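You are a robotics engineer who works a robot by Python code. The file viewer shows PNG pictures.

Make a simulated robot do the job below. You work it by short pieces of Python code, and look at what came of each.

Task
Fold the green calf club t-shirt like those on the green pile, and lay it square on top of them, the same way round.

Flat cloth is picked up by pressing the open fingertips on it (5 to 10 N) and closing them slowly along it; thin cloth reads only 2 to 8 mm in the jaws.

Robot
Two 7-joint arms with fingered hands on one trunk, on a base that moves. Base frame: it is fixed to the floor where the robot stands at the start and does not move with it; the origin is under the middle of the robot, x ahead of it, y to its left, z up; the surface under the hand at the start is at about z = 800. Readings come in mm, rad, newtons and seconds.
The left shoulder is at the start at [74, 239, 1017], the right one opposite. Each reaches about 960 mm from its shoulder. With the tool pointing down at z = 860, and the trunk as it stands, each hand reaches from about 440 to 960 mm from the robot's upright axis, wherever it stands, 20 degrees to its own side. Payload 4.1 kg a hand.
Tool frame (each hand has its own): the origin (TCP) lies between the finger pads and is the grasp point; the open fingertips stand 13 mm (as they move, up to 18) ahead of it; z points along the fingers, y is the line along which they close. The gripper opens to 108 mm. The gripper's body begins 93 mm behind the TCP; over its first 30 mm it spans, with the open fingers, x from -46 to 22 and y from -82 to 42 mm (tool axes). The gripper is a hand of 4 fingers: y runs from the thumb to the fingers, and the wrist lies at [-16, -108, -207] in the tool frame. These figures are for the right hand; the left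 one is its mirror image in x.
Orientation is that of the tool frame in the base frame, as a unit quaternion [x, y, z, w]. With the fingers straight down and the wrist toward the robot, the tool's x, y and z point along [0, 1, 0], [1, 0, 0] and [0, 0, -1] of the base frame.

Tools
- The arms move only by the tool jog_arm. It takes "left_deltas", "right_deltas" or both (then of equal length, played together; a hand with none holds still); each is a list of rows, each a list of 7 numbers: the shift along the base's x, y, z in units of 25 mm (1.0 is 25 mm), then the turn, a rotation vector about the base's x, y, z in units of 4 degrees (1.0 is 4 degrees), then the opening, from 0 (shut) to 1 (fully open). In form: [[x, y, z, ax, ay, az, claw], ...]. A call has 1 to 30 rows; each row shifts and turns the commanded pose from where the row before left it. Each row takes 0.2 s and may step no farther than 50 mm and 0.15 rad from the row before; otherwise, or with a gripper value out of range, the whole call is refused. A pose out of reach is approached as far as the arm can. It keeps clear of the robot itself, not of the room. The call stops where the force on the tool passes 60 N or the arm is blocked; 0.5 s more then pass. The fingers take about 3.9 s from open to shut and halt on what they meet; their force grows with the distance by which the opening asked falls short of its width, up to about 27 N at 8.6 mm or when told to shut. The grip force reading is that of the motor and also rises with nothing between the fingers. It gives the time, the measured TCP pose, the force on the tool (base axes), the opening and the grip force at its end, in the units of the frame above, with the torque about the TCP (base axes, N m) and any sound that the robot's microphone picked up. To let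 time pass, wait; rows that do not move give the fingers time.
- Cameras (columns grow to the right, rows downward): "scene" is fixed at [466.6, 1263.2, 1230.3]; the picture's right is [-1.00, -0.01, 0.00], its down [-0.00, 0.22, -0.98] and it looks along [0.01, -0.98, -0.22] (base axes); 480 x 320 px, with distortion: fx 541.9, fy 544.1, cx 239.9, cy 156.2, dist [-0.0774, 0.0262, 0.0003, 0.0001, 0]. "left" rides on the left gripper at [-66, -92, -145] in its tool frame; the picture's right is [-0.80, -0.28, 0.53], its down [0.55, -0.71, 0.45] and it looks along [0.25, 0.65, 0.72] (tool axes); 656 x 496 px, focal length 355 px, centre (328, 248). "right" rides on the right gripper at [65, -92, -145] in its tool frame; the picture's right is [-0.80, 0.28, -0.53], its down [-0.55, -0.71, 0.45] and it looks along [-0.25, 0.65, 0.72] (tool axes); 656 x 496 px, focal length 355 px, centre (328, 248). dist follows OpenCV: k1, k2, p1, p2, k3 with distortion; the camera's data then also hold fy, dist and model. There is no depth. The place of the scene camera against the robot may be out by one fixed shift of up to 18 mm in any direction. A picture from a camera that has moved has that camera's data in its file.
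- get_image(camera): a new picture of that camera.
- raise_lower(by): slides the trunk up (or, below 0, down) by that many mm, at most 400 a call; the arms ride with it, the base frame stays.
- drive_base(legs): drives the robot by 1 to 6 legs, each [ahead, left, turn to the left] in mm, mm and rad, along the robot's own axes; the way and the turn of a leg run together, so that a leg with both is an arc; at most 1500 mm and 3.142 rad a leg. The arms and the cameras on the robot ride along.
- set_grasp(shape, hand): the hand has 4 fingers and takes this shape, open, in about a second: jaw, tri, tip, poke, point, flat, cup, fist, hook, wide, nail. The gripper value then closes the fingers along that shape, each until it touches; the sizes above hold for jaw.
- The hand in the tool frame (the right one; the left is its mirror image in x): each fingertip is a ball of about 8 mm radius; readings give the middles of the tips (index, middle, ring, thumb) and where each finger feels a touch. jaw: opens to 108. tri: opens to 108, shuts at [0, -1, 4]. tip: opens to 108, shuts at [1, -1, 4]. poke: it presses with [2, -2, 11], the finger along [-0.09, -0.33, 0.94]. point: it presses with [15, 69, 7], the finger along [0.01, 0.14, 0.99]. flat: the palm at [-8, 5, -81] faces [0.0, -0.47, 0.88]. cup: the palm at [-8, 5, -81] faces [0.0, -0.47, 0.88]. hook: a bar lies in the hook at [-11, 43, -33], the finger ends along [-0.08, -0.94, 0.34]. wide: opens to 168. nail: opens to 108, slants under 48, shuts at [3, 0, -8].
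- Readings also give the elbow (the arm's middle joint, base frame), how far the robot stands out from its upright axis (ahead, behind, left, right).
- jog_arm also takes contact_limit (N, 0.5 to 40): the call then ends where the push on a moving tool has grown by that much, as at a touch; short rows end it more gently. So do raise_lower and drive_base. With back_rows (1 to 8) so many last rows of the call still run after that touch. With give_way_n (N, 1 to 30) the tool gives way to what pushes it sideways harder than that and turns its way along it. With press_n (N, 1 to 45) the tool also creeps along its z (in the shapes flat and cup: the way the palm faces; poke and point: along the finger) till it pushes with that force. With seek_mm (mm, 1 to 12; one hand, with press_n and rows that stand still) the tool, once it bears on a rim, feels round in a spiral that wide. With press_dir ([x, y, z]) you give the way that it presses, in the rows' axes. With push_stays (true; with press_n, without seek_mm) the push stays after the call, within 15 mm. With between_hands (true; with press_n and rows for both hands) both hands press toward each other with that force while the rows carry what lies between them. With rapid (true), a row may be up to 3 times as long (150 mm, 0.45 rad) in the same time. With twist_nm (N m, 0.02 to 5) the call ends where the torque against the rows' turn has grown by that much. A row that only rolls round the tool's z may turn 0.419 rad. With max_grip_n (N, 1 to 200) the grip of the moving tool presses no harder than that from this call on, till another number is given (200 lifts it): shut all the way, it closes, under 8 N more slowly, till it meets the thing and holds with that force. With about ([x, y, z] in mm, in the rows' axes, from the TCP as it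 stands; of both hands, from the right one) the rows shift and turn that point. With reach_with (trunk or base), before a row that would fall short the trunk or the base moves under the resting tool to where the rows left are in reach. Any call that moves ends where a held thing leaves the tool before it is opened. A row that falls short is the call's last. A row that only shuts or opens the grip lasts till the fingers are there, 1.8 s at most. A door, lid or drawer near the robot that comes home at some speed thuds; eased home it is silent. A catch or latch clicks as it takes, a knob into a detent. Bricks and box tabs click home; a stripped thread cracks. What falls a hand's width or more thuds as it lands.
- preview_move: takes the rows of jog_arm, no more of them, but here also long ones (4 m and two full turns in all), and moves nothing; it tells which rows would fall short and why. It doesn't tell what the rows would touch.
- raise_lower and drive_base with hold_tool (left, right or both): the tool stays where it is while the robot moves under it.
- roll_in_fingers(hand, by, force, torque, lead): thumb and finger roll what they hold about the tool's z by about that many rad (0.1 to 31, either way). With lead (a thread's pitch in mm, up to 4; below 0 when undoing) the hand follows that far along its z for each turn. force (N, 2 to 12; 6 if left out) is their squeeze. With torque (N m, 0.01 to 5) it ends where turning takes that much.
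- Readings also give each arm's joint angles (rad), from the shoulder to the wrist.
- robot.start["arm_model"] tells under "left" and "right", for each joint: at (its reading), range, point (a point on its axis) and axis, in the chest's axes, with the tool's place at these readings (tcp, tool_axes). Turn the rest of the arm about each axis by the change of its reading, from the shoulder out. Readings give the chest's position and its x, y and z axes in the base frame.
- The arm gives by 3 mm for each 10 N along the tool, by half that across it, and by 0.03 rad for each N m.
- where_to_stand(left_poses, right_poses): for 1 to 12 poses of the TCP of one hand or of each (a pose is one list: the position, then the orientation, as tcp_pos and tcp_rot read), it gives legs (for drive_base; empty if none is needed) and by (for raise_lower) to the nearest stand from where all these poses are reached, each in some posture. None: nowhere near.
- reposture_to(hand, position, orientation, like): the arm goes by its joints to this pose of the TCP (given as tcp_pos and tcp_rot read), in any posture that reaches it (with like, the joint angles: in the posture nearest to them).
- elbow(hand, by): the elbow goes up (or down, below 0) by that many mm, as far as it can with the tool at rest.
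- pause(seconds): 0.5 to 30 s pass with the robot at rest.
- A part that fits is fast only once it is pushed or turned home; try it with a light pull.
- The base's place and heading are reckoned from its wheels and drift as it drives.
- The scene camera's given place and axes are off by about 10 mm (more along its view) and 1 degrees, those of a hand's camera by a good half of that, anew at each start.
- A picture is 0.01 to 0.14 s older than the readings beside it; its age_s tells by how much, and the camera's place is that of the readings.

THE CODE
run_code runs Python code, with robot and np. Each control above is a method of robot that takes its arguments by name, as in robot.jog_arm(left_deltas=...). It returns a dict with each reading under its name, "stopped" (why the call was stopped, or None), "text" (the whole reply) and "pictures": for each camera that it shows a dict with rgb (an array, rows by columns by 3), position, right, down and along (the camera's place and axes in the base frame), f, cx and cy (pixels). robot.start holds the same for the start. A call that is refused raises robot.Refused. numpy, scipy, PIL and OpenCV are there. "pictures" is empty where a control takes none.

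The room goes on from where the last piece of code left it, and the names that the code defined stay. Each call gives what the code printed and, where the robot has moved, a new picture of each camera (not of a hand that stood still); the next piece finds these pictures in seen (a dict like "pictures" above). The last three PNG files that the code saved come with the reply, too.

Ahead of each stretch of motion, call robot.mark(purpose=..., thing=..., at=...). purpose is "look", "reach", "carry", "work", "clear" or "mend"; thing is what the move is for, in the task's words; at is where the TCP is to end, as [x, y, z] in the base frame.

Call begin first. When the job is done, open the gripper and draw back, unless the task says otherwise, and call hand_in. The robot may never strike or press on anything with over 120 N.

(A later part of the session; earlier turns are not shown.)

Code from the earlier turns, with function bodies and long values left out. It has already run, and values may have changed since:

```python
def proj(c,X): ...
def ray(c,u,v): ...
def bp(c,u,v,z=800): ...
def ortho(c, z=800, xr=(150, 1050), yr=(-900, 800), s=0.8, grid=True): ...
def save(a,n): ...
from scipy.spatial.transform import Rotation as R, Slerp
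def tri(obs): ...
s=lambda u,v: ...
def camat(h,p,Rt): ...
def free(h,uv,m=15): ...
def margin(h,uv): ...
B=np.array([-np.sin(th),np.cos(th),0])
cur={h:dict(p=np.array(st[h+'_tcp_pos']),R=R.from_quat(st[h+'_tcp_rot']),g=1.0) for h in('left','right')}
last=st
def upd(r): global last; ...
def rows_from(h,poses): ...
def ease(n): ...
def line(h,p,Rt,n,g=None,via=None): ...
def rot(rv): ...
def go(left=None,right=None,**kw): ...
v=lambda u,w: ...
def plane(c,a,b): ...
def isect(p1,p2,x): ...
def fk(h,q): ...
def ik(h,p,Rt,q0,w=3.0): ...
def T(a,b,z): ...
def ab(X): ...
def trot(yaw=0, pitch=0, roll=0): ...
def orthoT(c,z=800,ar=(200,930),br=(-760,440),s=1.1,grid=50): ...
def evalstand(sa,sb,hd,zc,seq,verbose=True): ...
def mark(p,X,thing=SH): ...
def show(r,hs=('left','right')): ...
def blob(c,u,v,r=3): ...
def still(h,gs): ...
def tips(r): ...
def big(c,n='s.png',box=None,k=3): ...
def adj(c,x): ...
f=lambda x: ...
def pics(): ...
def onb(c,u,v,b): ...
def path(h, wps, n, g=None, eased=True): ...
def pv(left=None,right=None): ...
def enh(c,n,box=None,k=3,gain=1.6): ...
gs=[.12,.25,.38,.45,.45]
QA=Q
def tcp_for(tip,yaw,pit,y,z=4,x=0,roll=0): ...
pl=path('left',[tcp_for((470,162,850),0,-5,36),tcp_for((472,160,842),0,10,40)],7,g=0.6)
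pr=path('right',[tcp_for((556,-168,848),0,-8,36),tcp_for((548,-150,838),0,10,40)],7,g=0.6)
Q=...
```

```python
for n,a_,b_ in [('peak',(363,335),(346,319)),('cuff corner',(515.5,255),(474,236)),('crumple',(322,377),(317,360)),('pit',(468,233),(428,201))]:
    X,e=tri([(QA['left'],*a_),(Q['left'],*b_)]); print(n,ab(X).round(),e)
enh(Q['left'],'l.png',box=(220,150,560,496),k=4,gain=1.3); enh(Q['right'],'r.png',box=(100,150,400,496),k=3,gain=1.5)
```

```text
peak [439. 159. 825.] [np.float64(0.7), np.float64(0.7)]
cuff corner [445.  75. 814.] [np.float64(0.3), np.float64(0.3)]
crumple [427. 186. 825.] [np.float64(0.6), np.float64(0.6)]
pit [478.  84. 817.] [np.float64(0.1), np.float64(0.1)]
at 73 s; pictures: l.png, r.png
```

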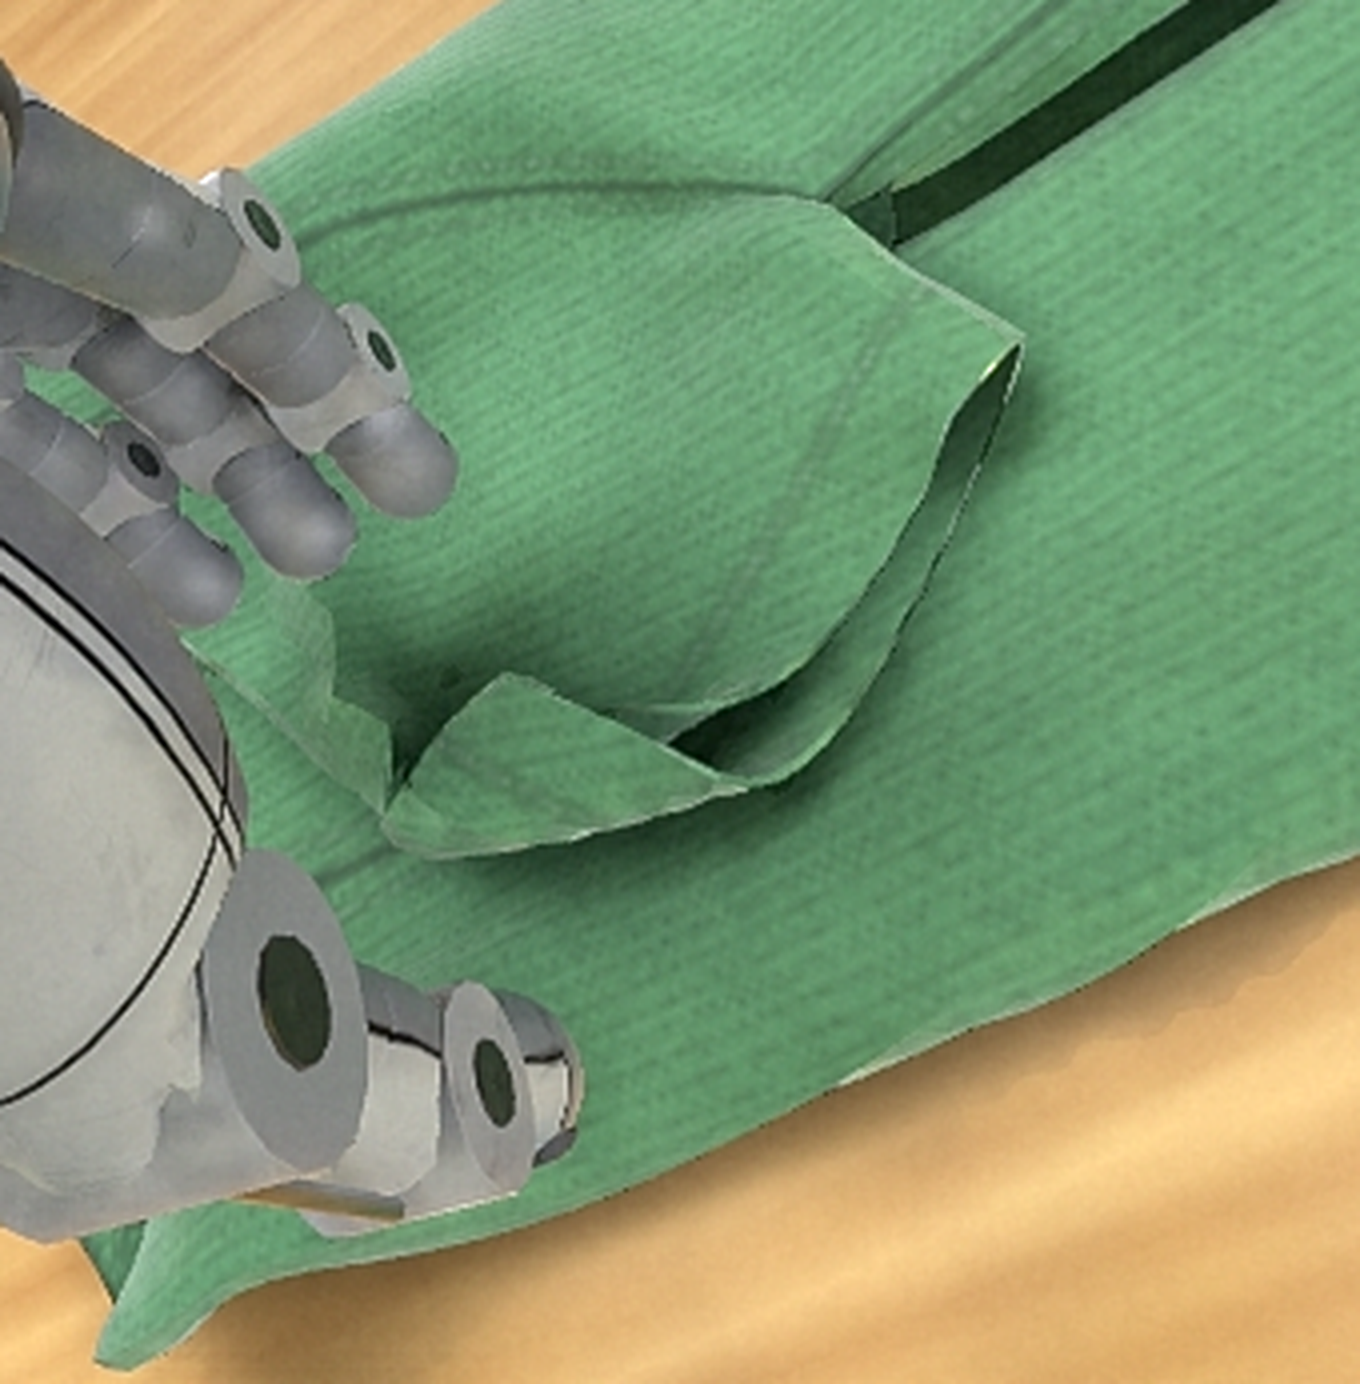

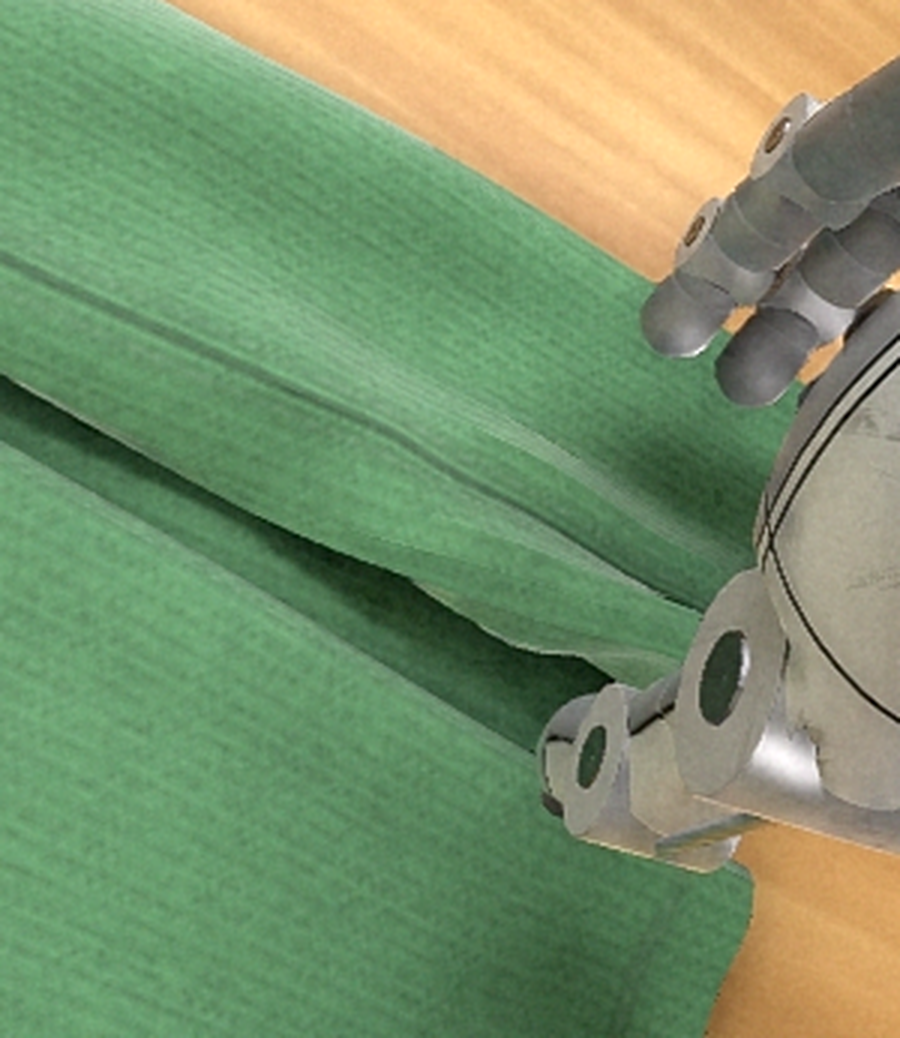

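```python
pl=path('left',[tcp_for((463,158,826),0,10,40),tcp_for((450,158,822.5),0,10,40),tcp_for((420,160,821),0,10,40),tcp_for((398,162,820),0,10,40)],10)
pr=path('right',[tcp_for((535,-162,825),0,10,40),tcp_for((520,-168,820),0,10,40),tcp_for((495,-170,818.5),0,10,40),tcp_for((475,-170,818),0,10,40)],10)
if pv(pl,pr):
    r=go(left=pl,right=pr); tips(r)
    Q=pics(); big(Q['scene'],box=(150,170,390,310),k=6)
    save(np.hstack([orthoT(Q['left'],z=812,ar=(340,600),br=(-20,320),s=2),orthoT(Q['right'],z=812,ar=(340,600),br=(-260,80),s=2)]),'o2.png')
```

```text
every row is in reach
left fingertips at the last pose, as now bent (base frame): [[353.0, 238.0, 819.0], [350.0, 256.0, 819.0], [347.0, 274.0, 822.0], [274.0, 234.0, 834.0]]
right fingertips at the last pose, as now bent (base frame): [[499.0, -50.0, 818.0], [504.0, -69.0, 818.0], [508.0, -85.0, 822.0], [426.0, -81.0, 832.0]]
t 75.3 stopped: None base [-1.8, -1.7, 0.231] chest [2.4, 0.9, 1265.3]
  left ab [359.5 161.9 830.8] ypr [-0.3  9.9  0.1] F [-0.1, 1.4, 0.0] open 63.8 grip 0.1 elb [120. 452. 949.] q [0.084, 0.658, -0.99, 2.459, -0.016, -1.716, 1.136]
  right ab [ 436.4 -170.3  828.6] ypr [ 0.  10.1  0. ] F [1.5, 0.6, -0.9] open 64.2 grip 0.0 elb [ 118. -368.  907.] q [0.056, 0.394, -0.648, 2.281, 0.03, -1.719, 0.764]
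   left_fingertips [[-9.2, 40.5, 4.7], [8.6, 39.9, 3.9], [26.7, 40.8, 1.1], [3.6, -40.5, 3.6]]
   right_fingertips [[8.8, 40.2, 4.2], [-9.6, 39.9, 4.3], [-26.3, 39.7, -0.6], [-4.0, -40.0, 2.8]]
at 75 s; pictures: scene, right, left, s.png, o2.png
```

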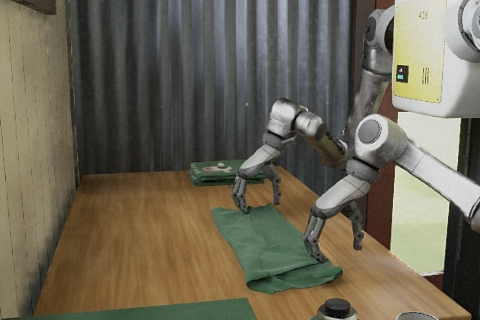

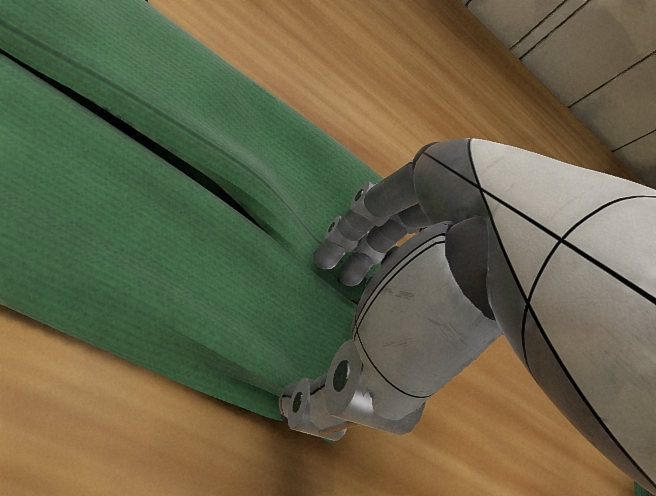

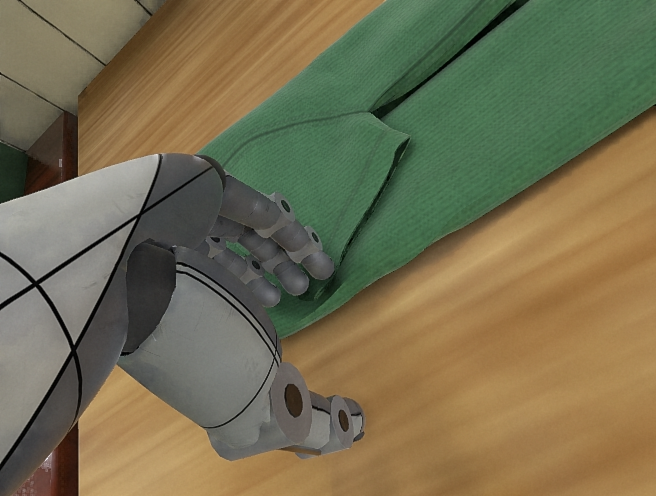

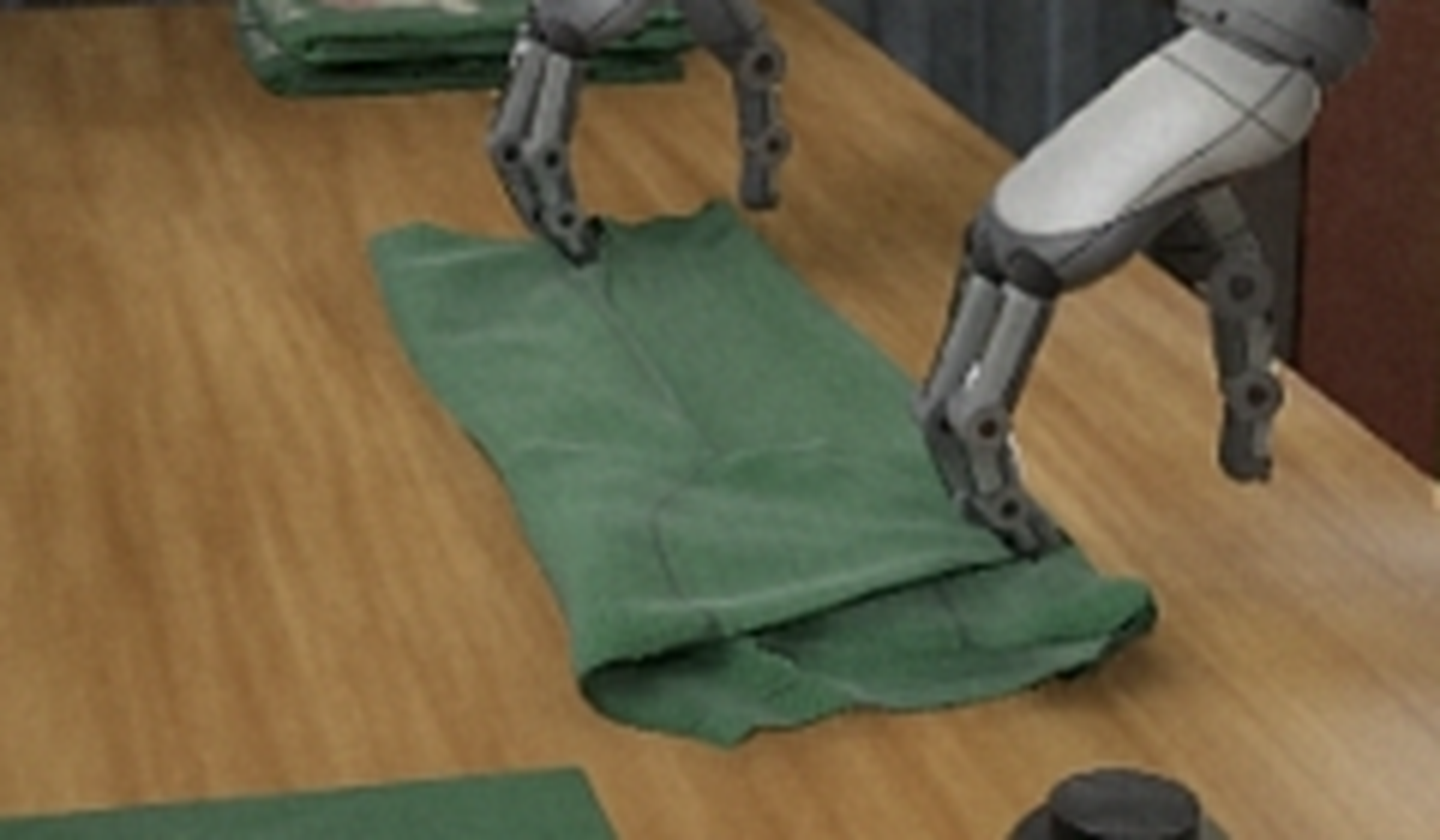

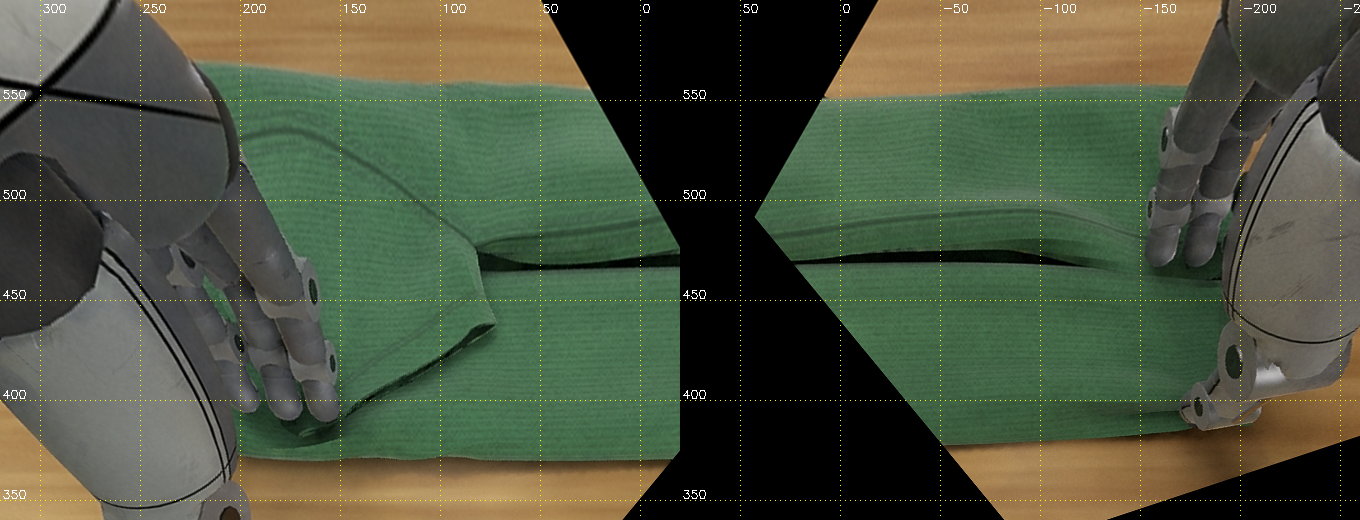

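```python
mark('reach',T(462,252,816))
pl=path('left',[(375,170,862,0,8),(420,215,880,0,4),(460,250,868,0,0)],8,g=0.47)
if pv(pl):
    r=go(left=pl)
    Q=pics(); big(Q['scene'],box=(150,170,390,310),k=6)
    save(orthoT(Q['left'],z=806,ar=(340,600),br=(20,320),s=4),'o2.png')
```

```text
every row is in reach
left fingertips at the last pose, as now bent (base frame): [[433.0, 347.0, 862.0], [429.0, 365.0, 863.0], [426.0, 383.0, 866.0], [352.0, 342.0, 864.0]]
t 77.4 stopped: None base [-1.8, -1.7, 0.231] chest [2.5, 1.1, 1264.8]
  left ab [460.3 250.4 867.9] ypr [ 0.1  0.3 -0.4] F [-1.3, -0.5, -0.7] open 50.2 grip 0.0 elb [112. 483. 971.] q [0.045, 0.738, -0.613, 2.388, 0.129, -1.484, 0.916]
at 77 s; pictures: scene, left, s.png, o2.png
```

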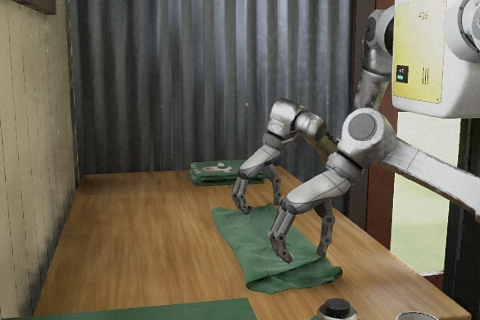

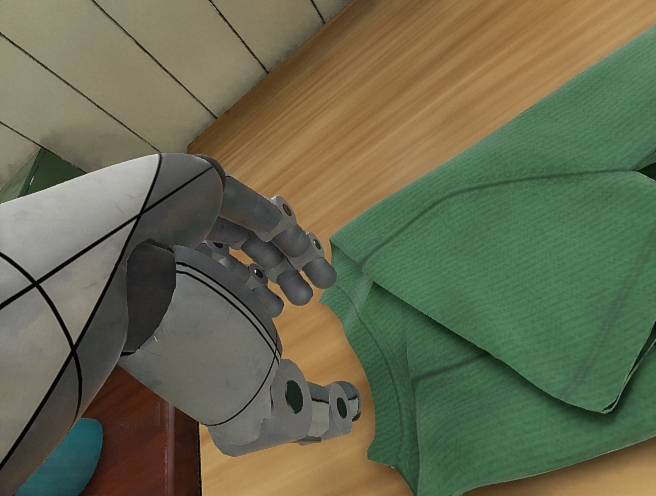

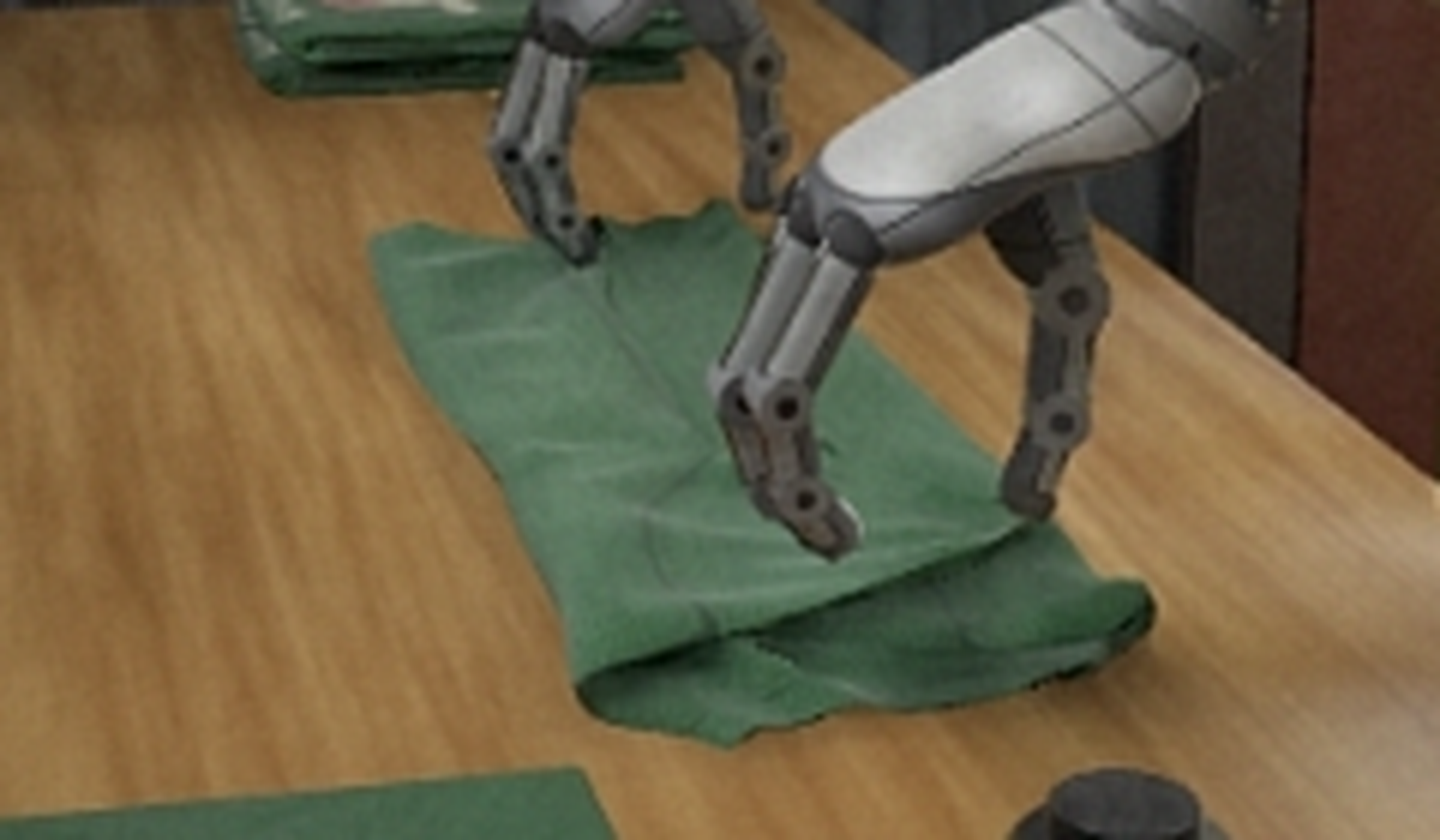

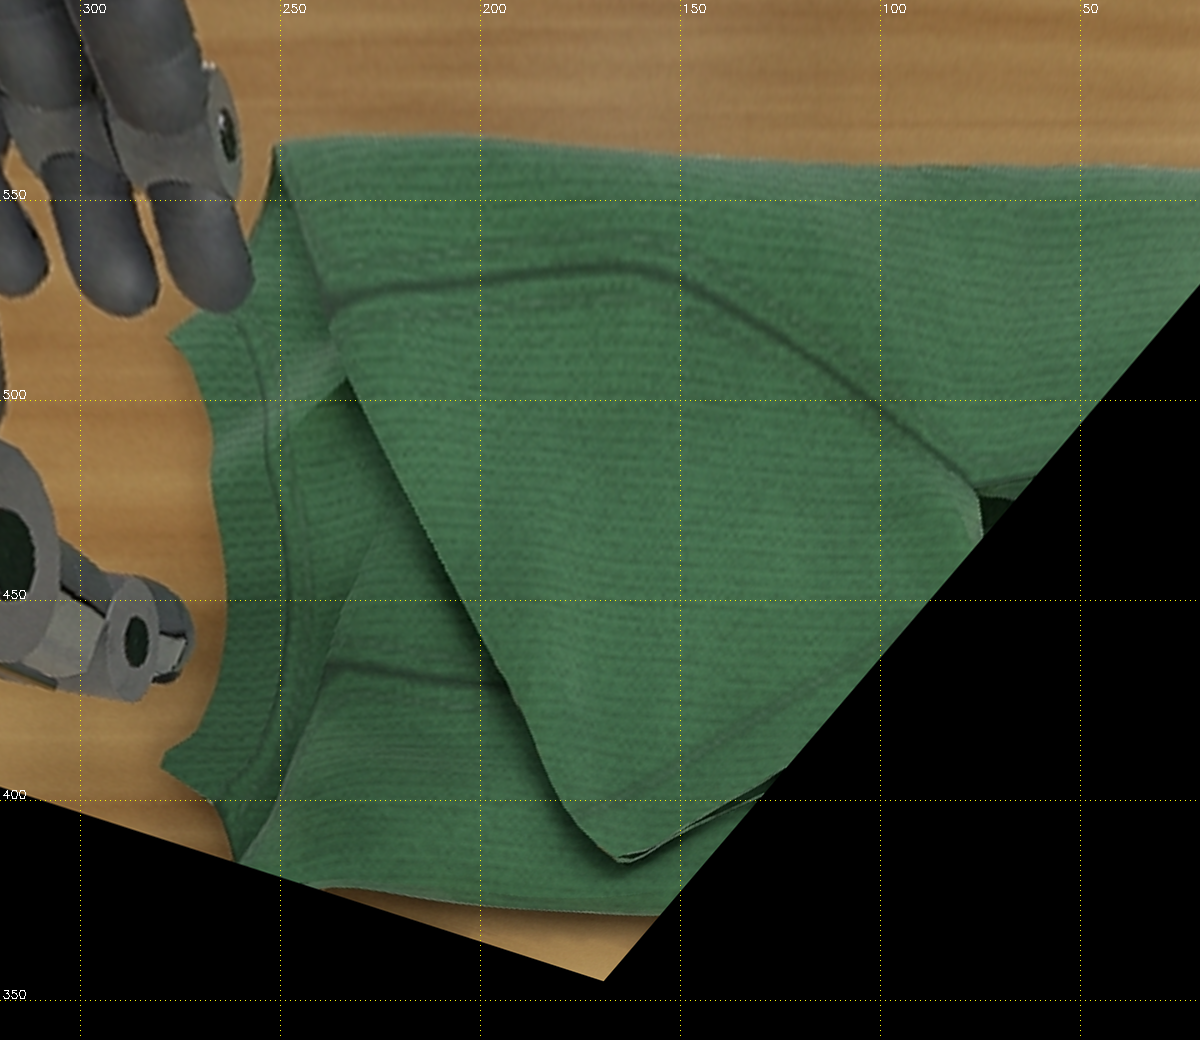

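```python
r=go(left=line('left',T(462,249,820),trot(),4))
mark('work',T(462,269,814))
p0=cur['left']['p'].copy()
pl=[(p0+B*d,cur['left']['R'],.47) for d in [0,0,0,0,0,2,6,10,14,18,20]]
r=go(left=pl,right=still('right',[.6]*len(pl)),press_n=4,press_dir=[0,0,-1]); tips(r)
Q=pics(); big(Q['scene'],box=(150,170,390,310),k=6)
save(np.hstack([orthoT(Q['left'],z=808,ar=(340,600),br=(-20,320),s=2),orthoT(Q['right'],z=808,ar=(340,600),br=(-260,80),s=2)]),'o2.png')
```

```text
t 78.5 stopped: None base [-1.8, -1.7, 0.231] chest [2.4, 1.2, 1265.2]
  left ab [461.9 249.3 819.7] ypr [ 0.1 -0.2 -0. ] F [0.9, 2.4, -0.3] open 50.2 grip 0.1 elb [ 94. 474. 962.] q [-0.002, 0.709, -0.66, 2.271, 0.038, -1.349, 0.918]
t 81.1 stopped: None base [-1.8, -1.8, 0.231] chest [1.7, 0.7, 1265.2]
  left ab [461.8 268.  813.7] ypr [-0.1 -0.5 -0.1] F [0.3, 0.1, 2.5] open 50.2 grip 0.2 elb [ 82. 485. 970.] q [-0.033, 0.744, -0.627, 2.253, 0.059, -1.283, 0.904]
  right ab [ 436.6 -170.1  822.8] ypr [ 0.   9.6 -0. ] F [-0.6, 0.4, 4.3] open 64.0 grip 0.1 elb [ 114. -369.  906.] q [0.047, 0.396, -0.654, 2.267, 0.017, -1.693, 0.764]
   left_fingertips [[-9.3, 32.7, 4.7], [10.4, 33.7, 4.3], [27.3, 33.4, 0.6], [3.0, -32.7, 2.9]]
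   right_fingertips [[8.8, 40.2, 4.2], [-9.6, 39.9, 4.3], [-26.3, 39.7, -0.6], [-4.0, -40.0, 2.8]]
at 81 s; pictures: scene, right, left, s.png, o2.png
```

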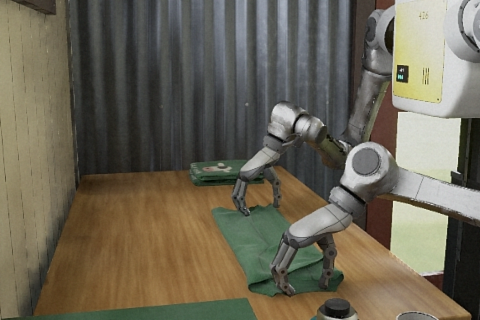

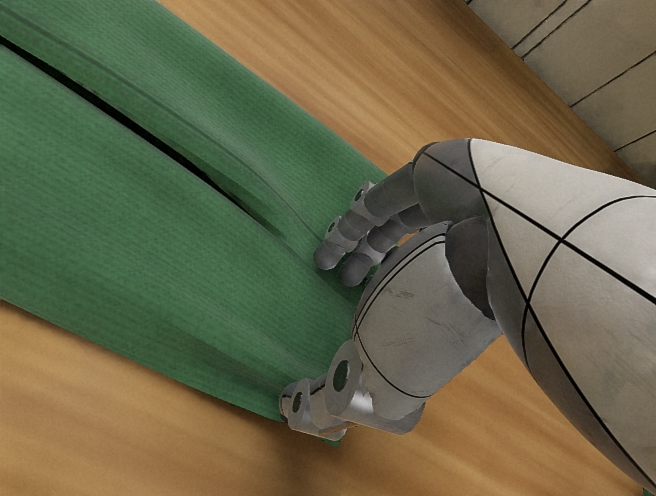

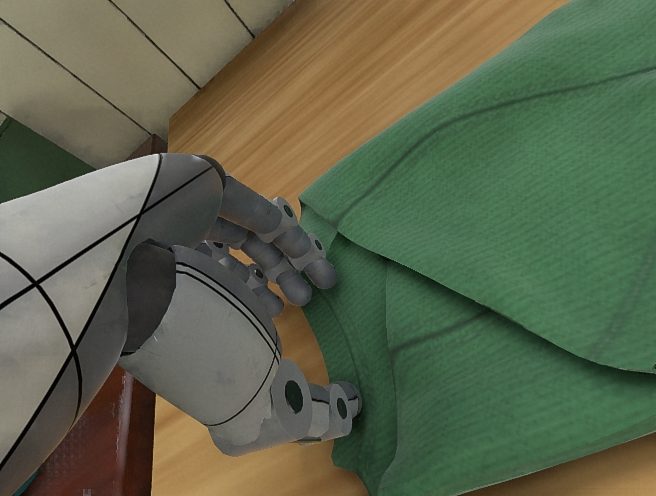

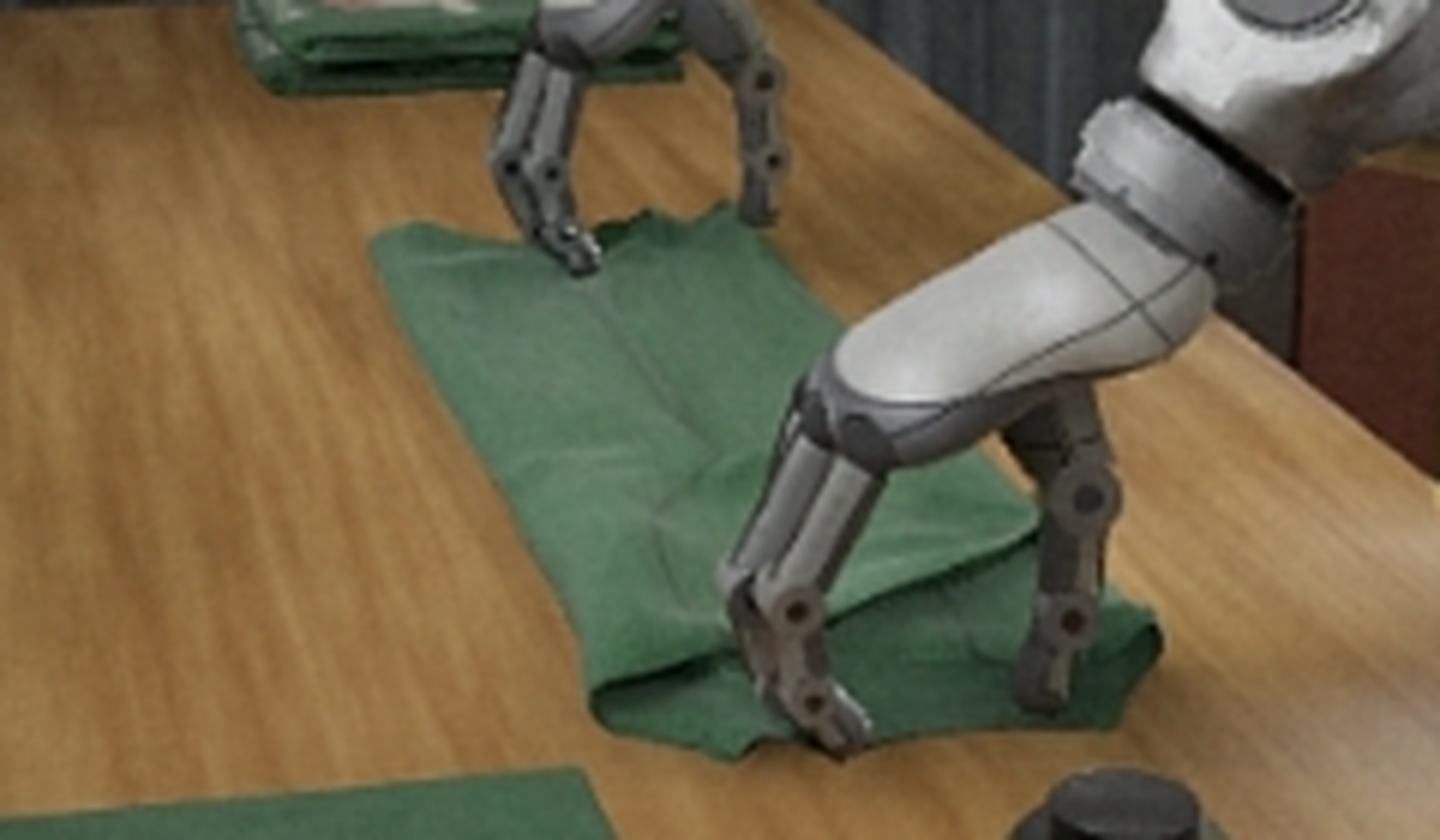

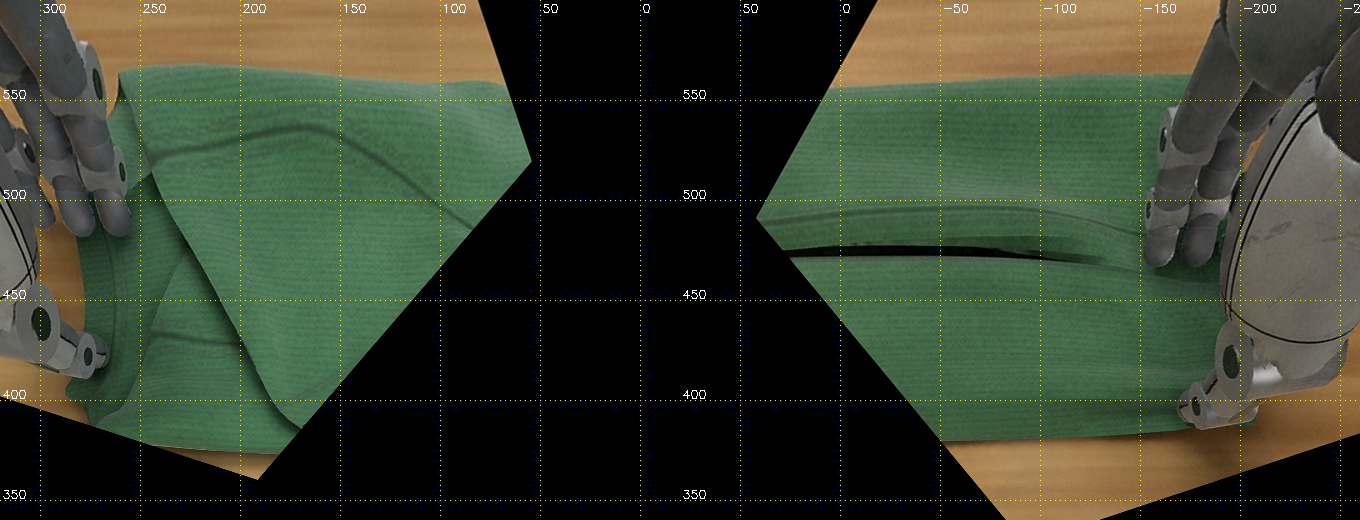

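```python
SP=[((9,35,0),10),((-28,35,0),10),((9,50,-45),14),((-28,50,-45),14),((5,35,-95),22),((-30,35,-95),22),((-12,-10,-125),36),((-12,-55,-150),38),((65,-92,-145),28),((-16,-108,-207),52),((-5,-58,-60),16),((-3,-35,0),10)]
def spheres(h,p,Rt):
    m=np.array([1,1,1]) if h=='right' else np.array([-1,1,1])
    return np.array([p+Rt.apply(np.array(s_)*m) for s_,_ in SP]),np.array([r_ for _,r_ in SP])
def chest():
    return np.array(last['chest position']),R.from_matrix(np.array(last['chest axes']).T)
def sim(pl,pr,every=2):
    c,Rc=chest(); q={h:np.array(last[h+'_joint angles']) for h in cur}
    for i in range(len(pl or pr)):
        out=[];S_={}
        for h,pp in(('left',pl),('right',pr)):
            p,Rt=(pp[i][:2] if pp else (cur[h]['p'],cur[h]['R']))
            q[h],e,m=ik(h,Rc.inv().apply(p-c),Rc.inv()*Rt,q[h]); el=Rc.apply(fk(h,q[h])[2][3])+c
            X,rr=spheres(h,p,Rt); w=X[9]; X=np.vstack([X]+[w+(el-w)*t for t in(.25,.5,.75,1)]); rr=np.r_[rr,45,45,50,60]; S_[h]=(X,rr)
            out.append('%s %s e%.0f m%.2f el%s'%(h[0],ab(p).round(),e,m,ab(el).round()))
        d=np.linalg.norm(S_['left'][0][:,None]-S_['right'][0][None],axis=2)-S_['left'][1][:,None]-S_['right'][1][None]
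        if i%every==0 or i==len(pl or pr)-1: print(i,*out,'gap %.0f'%d.min(),np.unravel_index(d.argmin(),d.shape))
pl=path('left',[(460,268,850,0,0),(450,150,890,-35,0),(420,-40,890,-80,0),(410,-160,868,-90,0)],20,g=.47)
pr=path('right',[(440,-172,855,5,8),(500,-190,880,50,3),(528,-182,875,85,0),(529,-178,868,90,0)],20,g=.47)
sim(pl,pr); pv(pl,pr)
sv={h:dict(cur[h]) for h in cur}
for b,z,pt in [(-177,813,0),(-150,900,5),(-60,990,10),(45,1030,15),(140,960,20),(203,850,22)]:
    sim([(T(411,b,z),trot(-90,-pt),0)],[(T(528,b,z),trot(90,pt),0)])
```

```text
0 l [461. 268. 832.] e0 m0.22 el[ 91. 490. 977.] r [ 437. -170.  830.] e0 m0.24 el[ 119. -371.  908.] gap 253 (np.int64(8), np.int64(8))
2 l [459. 264. 860.] e0 m0.15 el[104. 500. 987.] r [ 438. -171.  846.] e0 m0.20 el[ 129. -381.  913.] gap 254 (np.int64(8), np.int64(8))
4 l [456. 226. 879.] e0 m0.10 el[ 132.  508. 1000.] r [ 442. -173.  858.] e0 m0.16 el[ 139. -397.  922.] gap 244 (np.int64(8), np.int64(8))
6 l [451. 165. 889.] e0 m0.08 el[ 179.  505. 1012.] r [ 452. -177.  867.] e0 m0.15 el[ 153. -427.  940.] gap 235 (np.int64(8), np.int64(8))
8 l [445. 111. 890.] e0 m0.10 el[ 222.  491. 1018.] r [ 469. -183.  874.] e0 m0.16 el[ 173. -463.  970.] gap 197 (np.int64(2), np.int64(4))
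10 l [435.  55. 890.] e0 m0.14 el[ 268.  466. 1025.] r [ 488. -188.  879.] e0 m0.21 el[ 193. -495. 1004.] gap 143 (np.int64(2), np.int64(2))
12 l [425.  -1. 890.] e0 m0.20 el[ 312.  428. 1031.] r [ 503. -190.  880.] e0 m0.27 el[ 214. -513. 1034.] gap 92 (np.int64(3), np.int64(2))
14 l [418. -55. 889.] e0 m0.29 el[ 346.  383. 1033.] r [ 516. -188.  879.] e0 m0.36 el[ 238. -520. 1058.] gap 55 (np.int64(5), np.int64(4))
16 l [ 414. -104.  881.] e0 m0.39 el[ 367.  338. 1034.] r [ 526. -184.  877.] e0 m0.46 el[ 261. -516. 1073.] gap 38 (np.int64(5), np.int64(4))
18 l [ 411. -145.  872.] e0 m0.49 el[ 378.  300. 1034.] r [ 529. -180.  872.] e0 m0.52 el[ 277. -510. 1081.] gap 46 (np.int64(5), np.int64(6))
19 l [ 410. -160.  868.] e0 m0.53 el[ 382.  285. 1035.] r [ 529. -178.  868.] e0 m0.54 el[ 282. -508. 1082.] gap 43 (np.int64(5), np.int64(8))
every row is in reach
left fingertips at the last pose, as now bent (base frame): [[434.0, -98.0, 861.0], [453.0, -93.0, 862.0], [469.0, -89.0, 865.0], [431.0, -31.0, 863.0]]
right fingertips at the last pose, as now bent (base frame): [[538.0, -18.0, 862.0], [556.0, -14.0, 862.0], [573.0, -10.0, 866.0], [568.0, -93.0, 863.0]]
0 l [ 411. -177.  813.] e0 m0.57 el[313. 249. 964.] r [ 528. -177.  813.] e0 m0.49 el[ 230. -412.  960.] gap 29 (np.int64(5), np.int64(8))
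0 l [ 411. -150.  900.] e0 m0.44 el[333. 285. 984.] r [ 528. -150.  900.] e0 m0.35 el[ 277. -414.  989.] gap 29 (np.int64(5), np.int64(8))
0 l [411. -60. 990.] e0 m0.16 el[ 335.  372. 1015.] r [528. -60. 990.] e0 m0.21 el[ 359. -354. 1029.] gap 29 (np.int64(5), np.int64(8))
0 l [ 411.   45. 1030.] e0 m0.03 el[ 279.  461. 1030.] r [ 528.   45. 1030.] e0 m0.13 el[ 408. -256. 1065.] gap 29 (np.int64(5), np.int64(8))
0 l [411. 140. 960.] e0 m0.14 el[161. 488. 988.] r [528. 140. 960.] e0 m0.22 el[ 393. -167. 1054.] gap 29 (np.int64(5), np.int64(8))
0 l [411. 203. 850.] e0 m0.40 el[ 96. 463. 956.] r [528. 203. 850.] e0 m0.23 el[ 360. -105. 1039.] gap 29 (np.int64(5), np.int64(8))
at 81 s; pictures: scene
```

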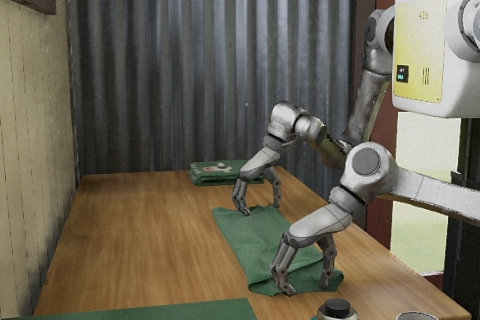

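```python
mark('reach',T(411,-177,815))
r=go(left=pl,right=pr)
Q=pics(); big(Q['scene'],box=(150,150,390,310),k=6)
save(np.hstack([orthoT(Q['left'],z=807,ar=(340,600),br=(-260,0),s=2.6),orthoT(Q['right'],z=807,ar=(340,600),br=(-260,0),s=2.6)]),'o2.png')
```

```text
Traceback (most recent call last):
  File "code38", line 3, in <module>
    r=go(left=pl,right=pr)
  File "code6", line 7, in go
    r=robot.jog_arm(**a,**kw); upd(r); show(r,[h for h in('left','right') if h+'_deltas' in a]); return r
Refused: row 6 steps farther than a row can; nothing moved
at 81 s; pictures: scene
```

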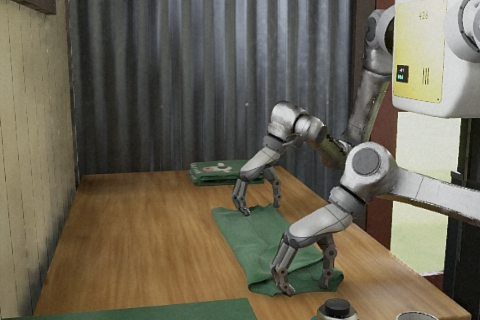

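```python
def steps(h,pp):
    a=np.array(rows_from(h,pp)); return (25*np.linalg.norm(a[:,:3],axis=1)).max().round(1),np.radians(4*np.linalg.norm(a[:,3:6],axis=1)).max().round(3)
pl=path('left',[(461,268,850,0,0),(455,150,885,-35,0),(425,-40,890,-78,0),(410,-160,868,-90,0)],22,g=.47)
pr=path('right',[(440,-172,852,3,8),(495,-188,878,50,3),(529,-178,868,90,0)],22,g=.47)
print(steps('left',pl),steps('right',pr)); sim(pl,pr,4)
if pv(pl,pr):
    r=go(left=pl,right=pr)
    Q=pics(); big(Q['scene'],box=(150,150,390,310),k=6)
    save(np.hstack([orthoT(Q['left'],z=807,ar=(340,600),br=(-260,0),s=2.6),orthoT(Q['right'],z=807,ar=(340,600),br=(-260,0),s=2.6)]),'o2.png')
```

```text
(np.float64(28.9), np.float64(0.148)) (np.float64(8.3), np.float64(0.115))
0 l [462. 268. 831.] e0 m0.23 el[ 90. 490. 976.] r [ 437. -170.  829.] e0 m0.24 el[ 119. -371.  907.] gap 253 (np.int64(8), np.int64(8))
4 l [459. 237. 872.] e0 m0.12 el[125. 507. 997.] r [ 441. -173.  855.] e0 m0.18 el[ 135. -389.  917.] gap 245 (np.int64(8), np.int64(8))
8 l [453. 132. 886.] e0 m0.11 el[ 208.  496. 1016.] r [ 462. -181.  870.] e0 m0.16 el[ 163. -447.  955.] gap 219 (np.int64(2), np.int64(4))
12 l [437.  30. 889.] e0 m0.18 el[ 290.  449. 1028.] r [ 491. -188.  878.] e0 m0.23 el[ 201. -506. 1019.] gap 116 (np.int64(2), np.int64(2))
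16 l [421. -69. 888.] e0 m0.32 el[ 354.  371. 1035.] r [ 512. -185.  876.] e0 m0.36 el[ 240. -521. 1063.] gap 39 (np.int64(5), np.int64(4))
20 l [ 412. -147.  871.] e0 m0.49 el[ 381.  299. 1037.] r [ 527. -179.  870.] e0 m0.51 el[ 276. -512. 1083.] gap 42 (np.int64(5), np.int64(6))
21 l [ 410. -160.  868.] e0 m0.52 el[ 384.  286. 1038.] r [ 529. -178.  868.] e0 m0.54 el[ 283. -509. 1086.] gap 43 (np.int64(5), np.int64(8))
every row is in reach
left fingertips at the last pose, as now bent (base frame): [[434.0, -97.0, 861.0], [453.0, -93.0, 862.0], [469.0, -89.0, 865.0], [431.0, -30.0, 863.0]]
right fingertips at the last pose, as now bent (base frame): [[538.0, -18.0, 861.0], [556.0, -14.0, 861.0], [573.0, -10.0, 865.0], [568.0, -93.0, 863.0]]
t 86.5 stopped: None base [-1.8, -1.7, 0.231] chest [4.9, -0.7, 1265.1]
  left ab [ 410.2 -160.6  866.3] ypr [-89.7   0.5  -0.1] F [-1.8, 1.1, 0.4] open 50.7 grip 0.1 elb [ 354.  274. 1000.] q [0.754, 0.257, -1.194, 1.993, 0.782, -1.223, 0.068]
  right ab [ 528.9 -179.4  865.6] ypr [89.9  0.   0. ] F [1.2, -0.5, -0.9] open 50.7 grip 0.1 elb [ 261. -481. 1031.] q [0.468, 0.78, -0.564, 1.988, 1.361, -1.337, -0.702]
at 87 s; pictures: scene, right, left, s.png, o2.png
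```

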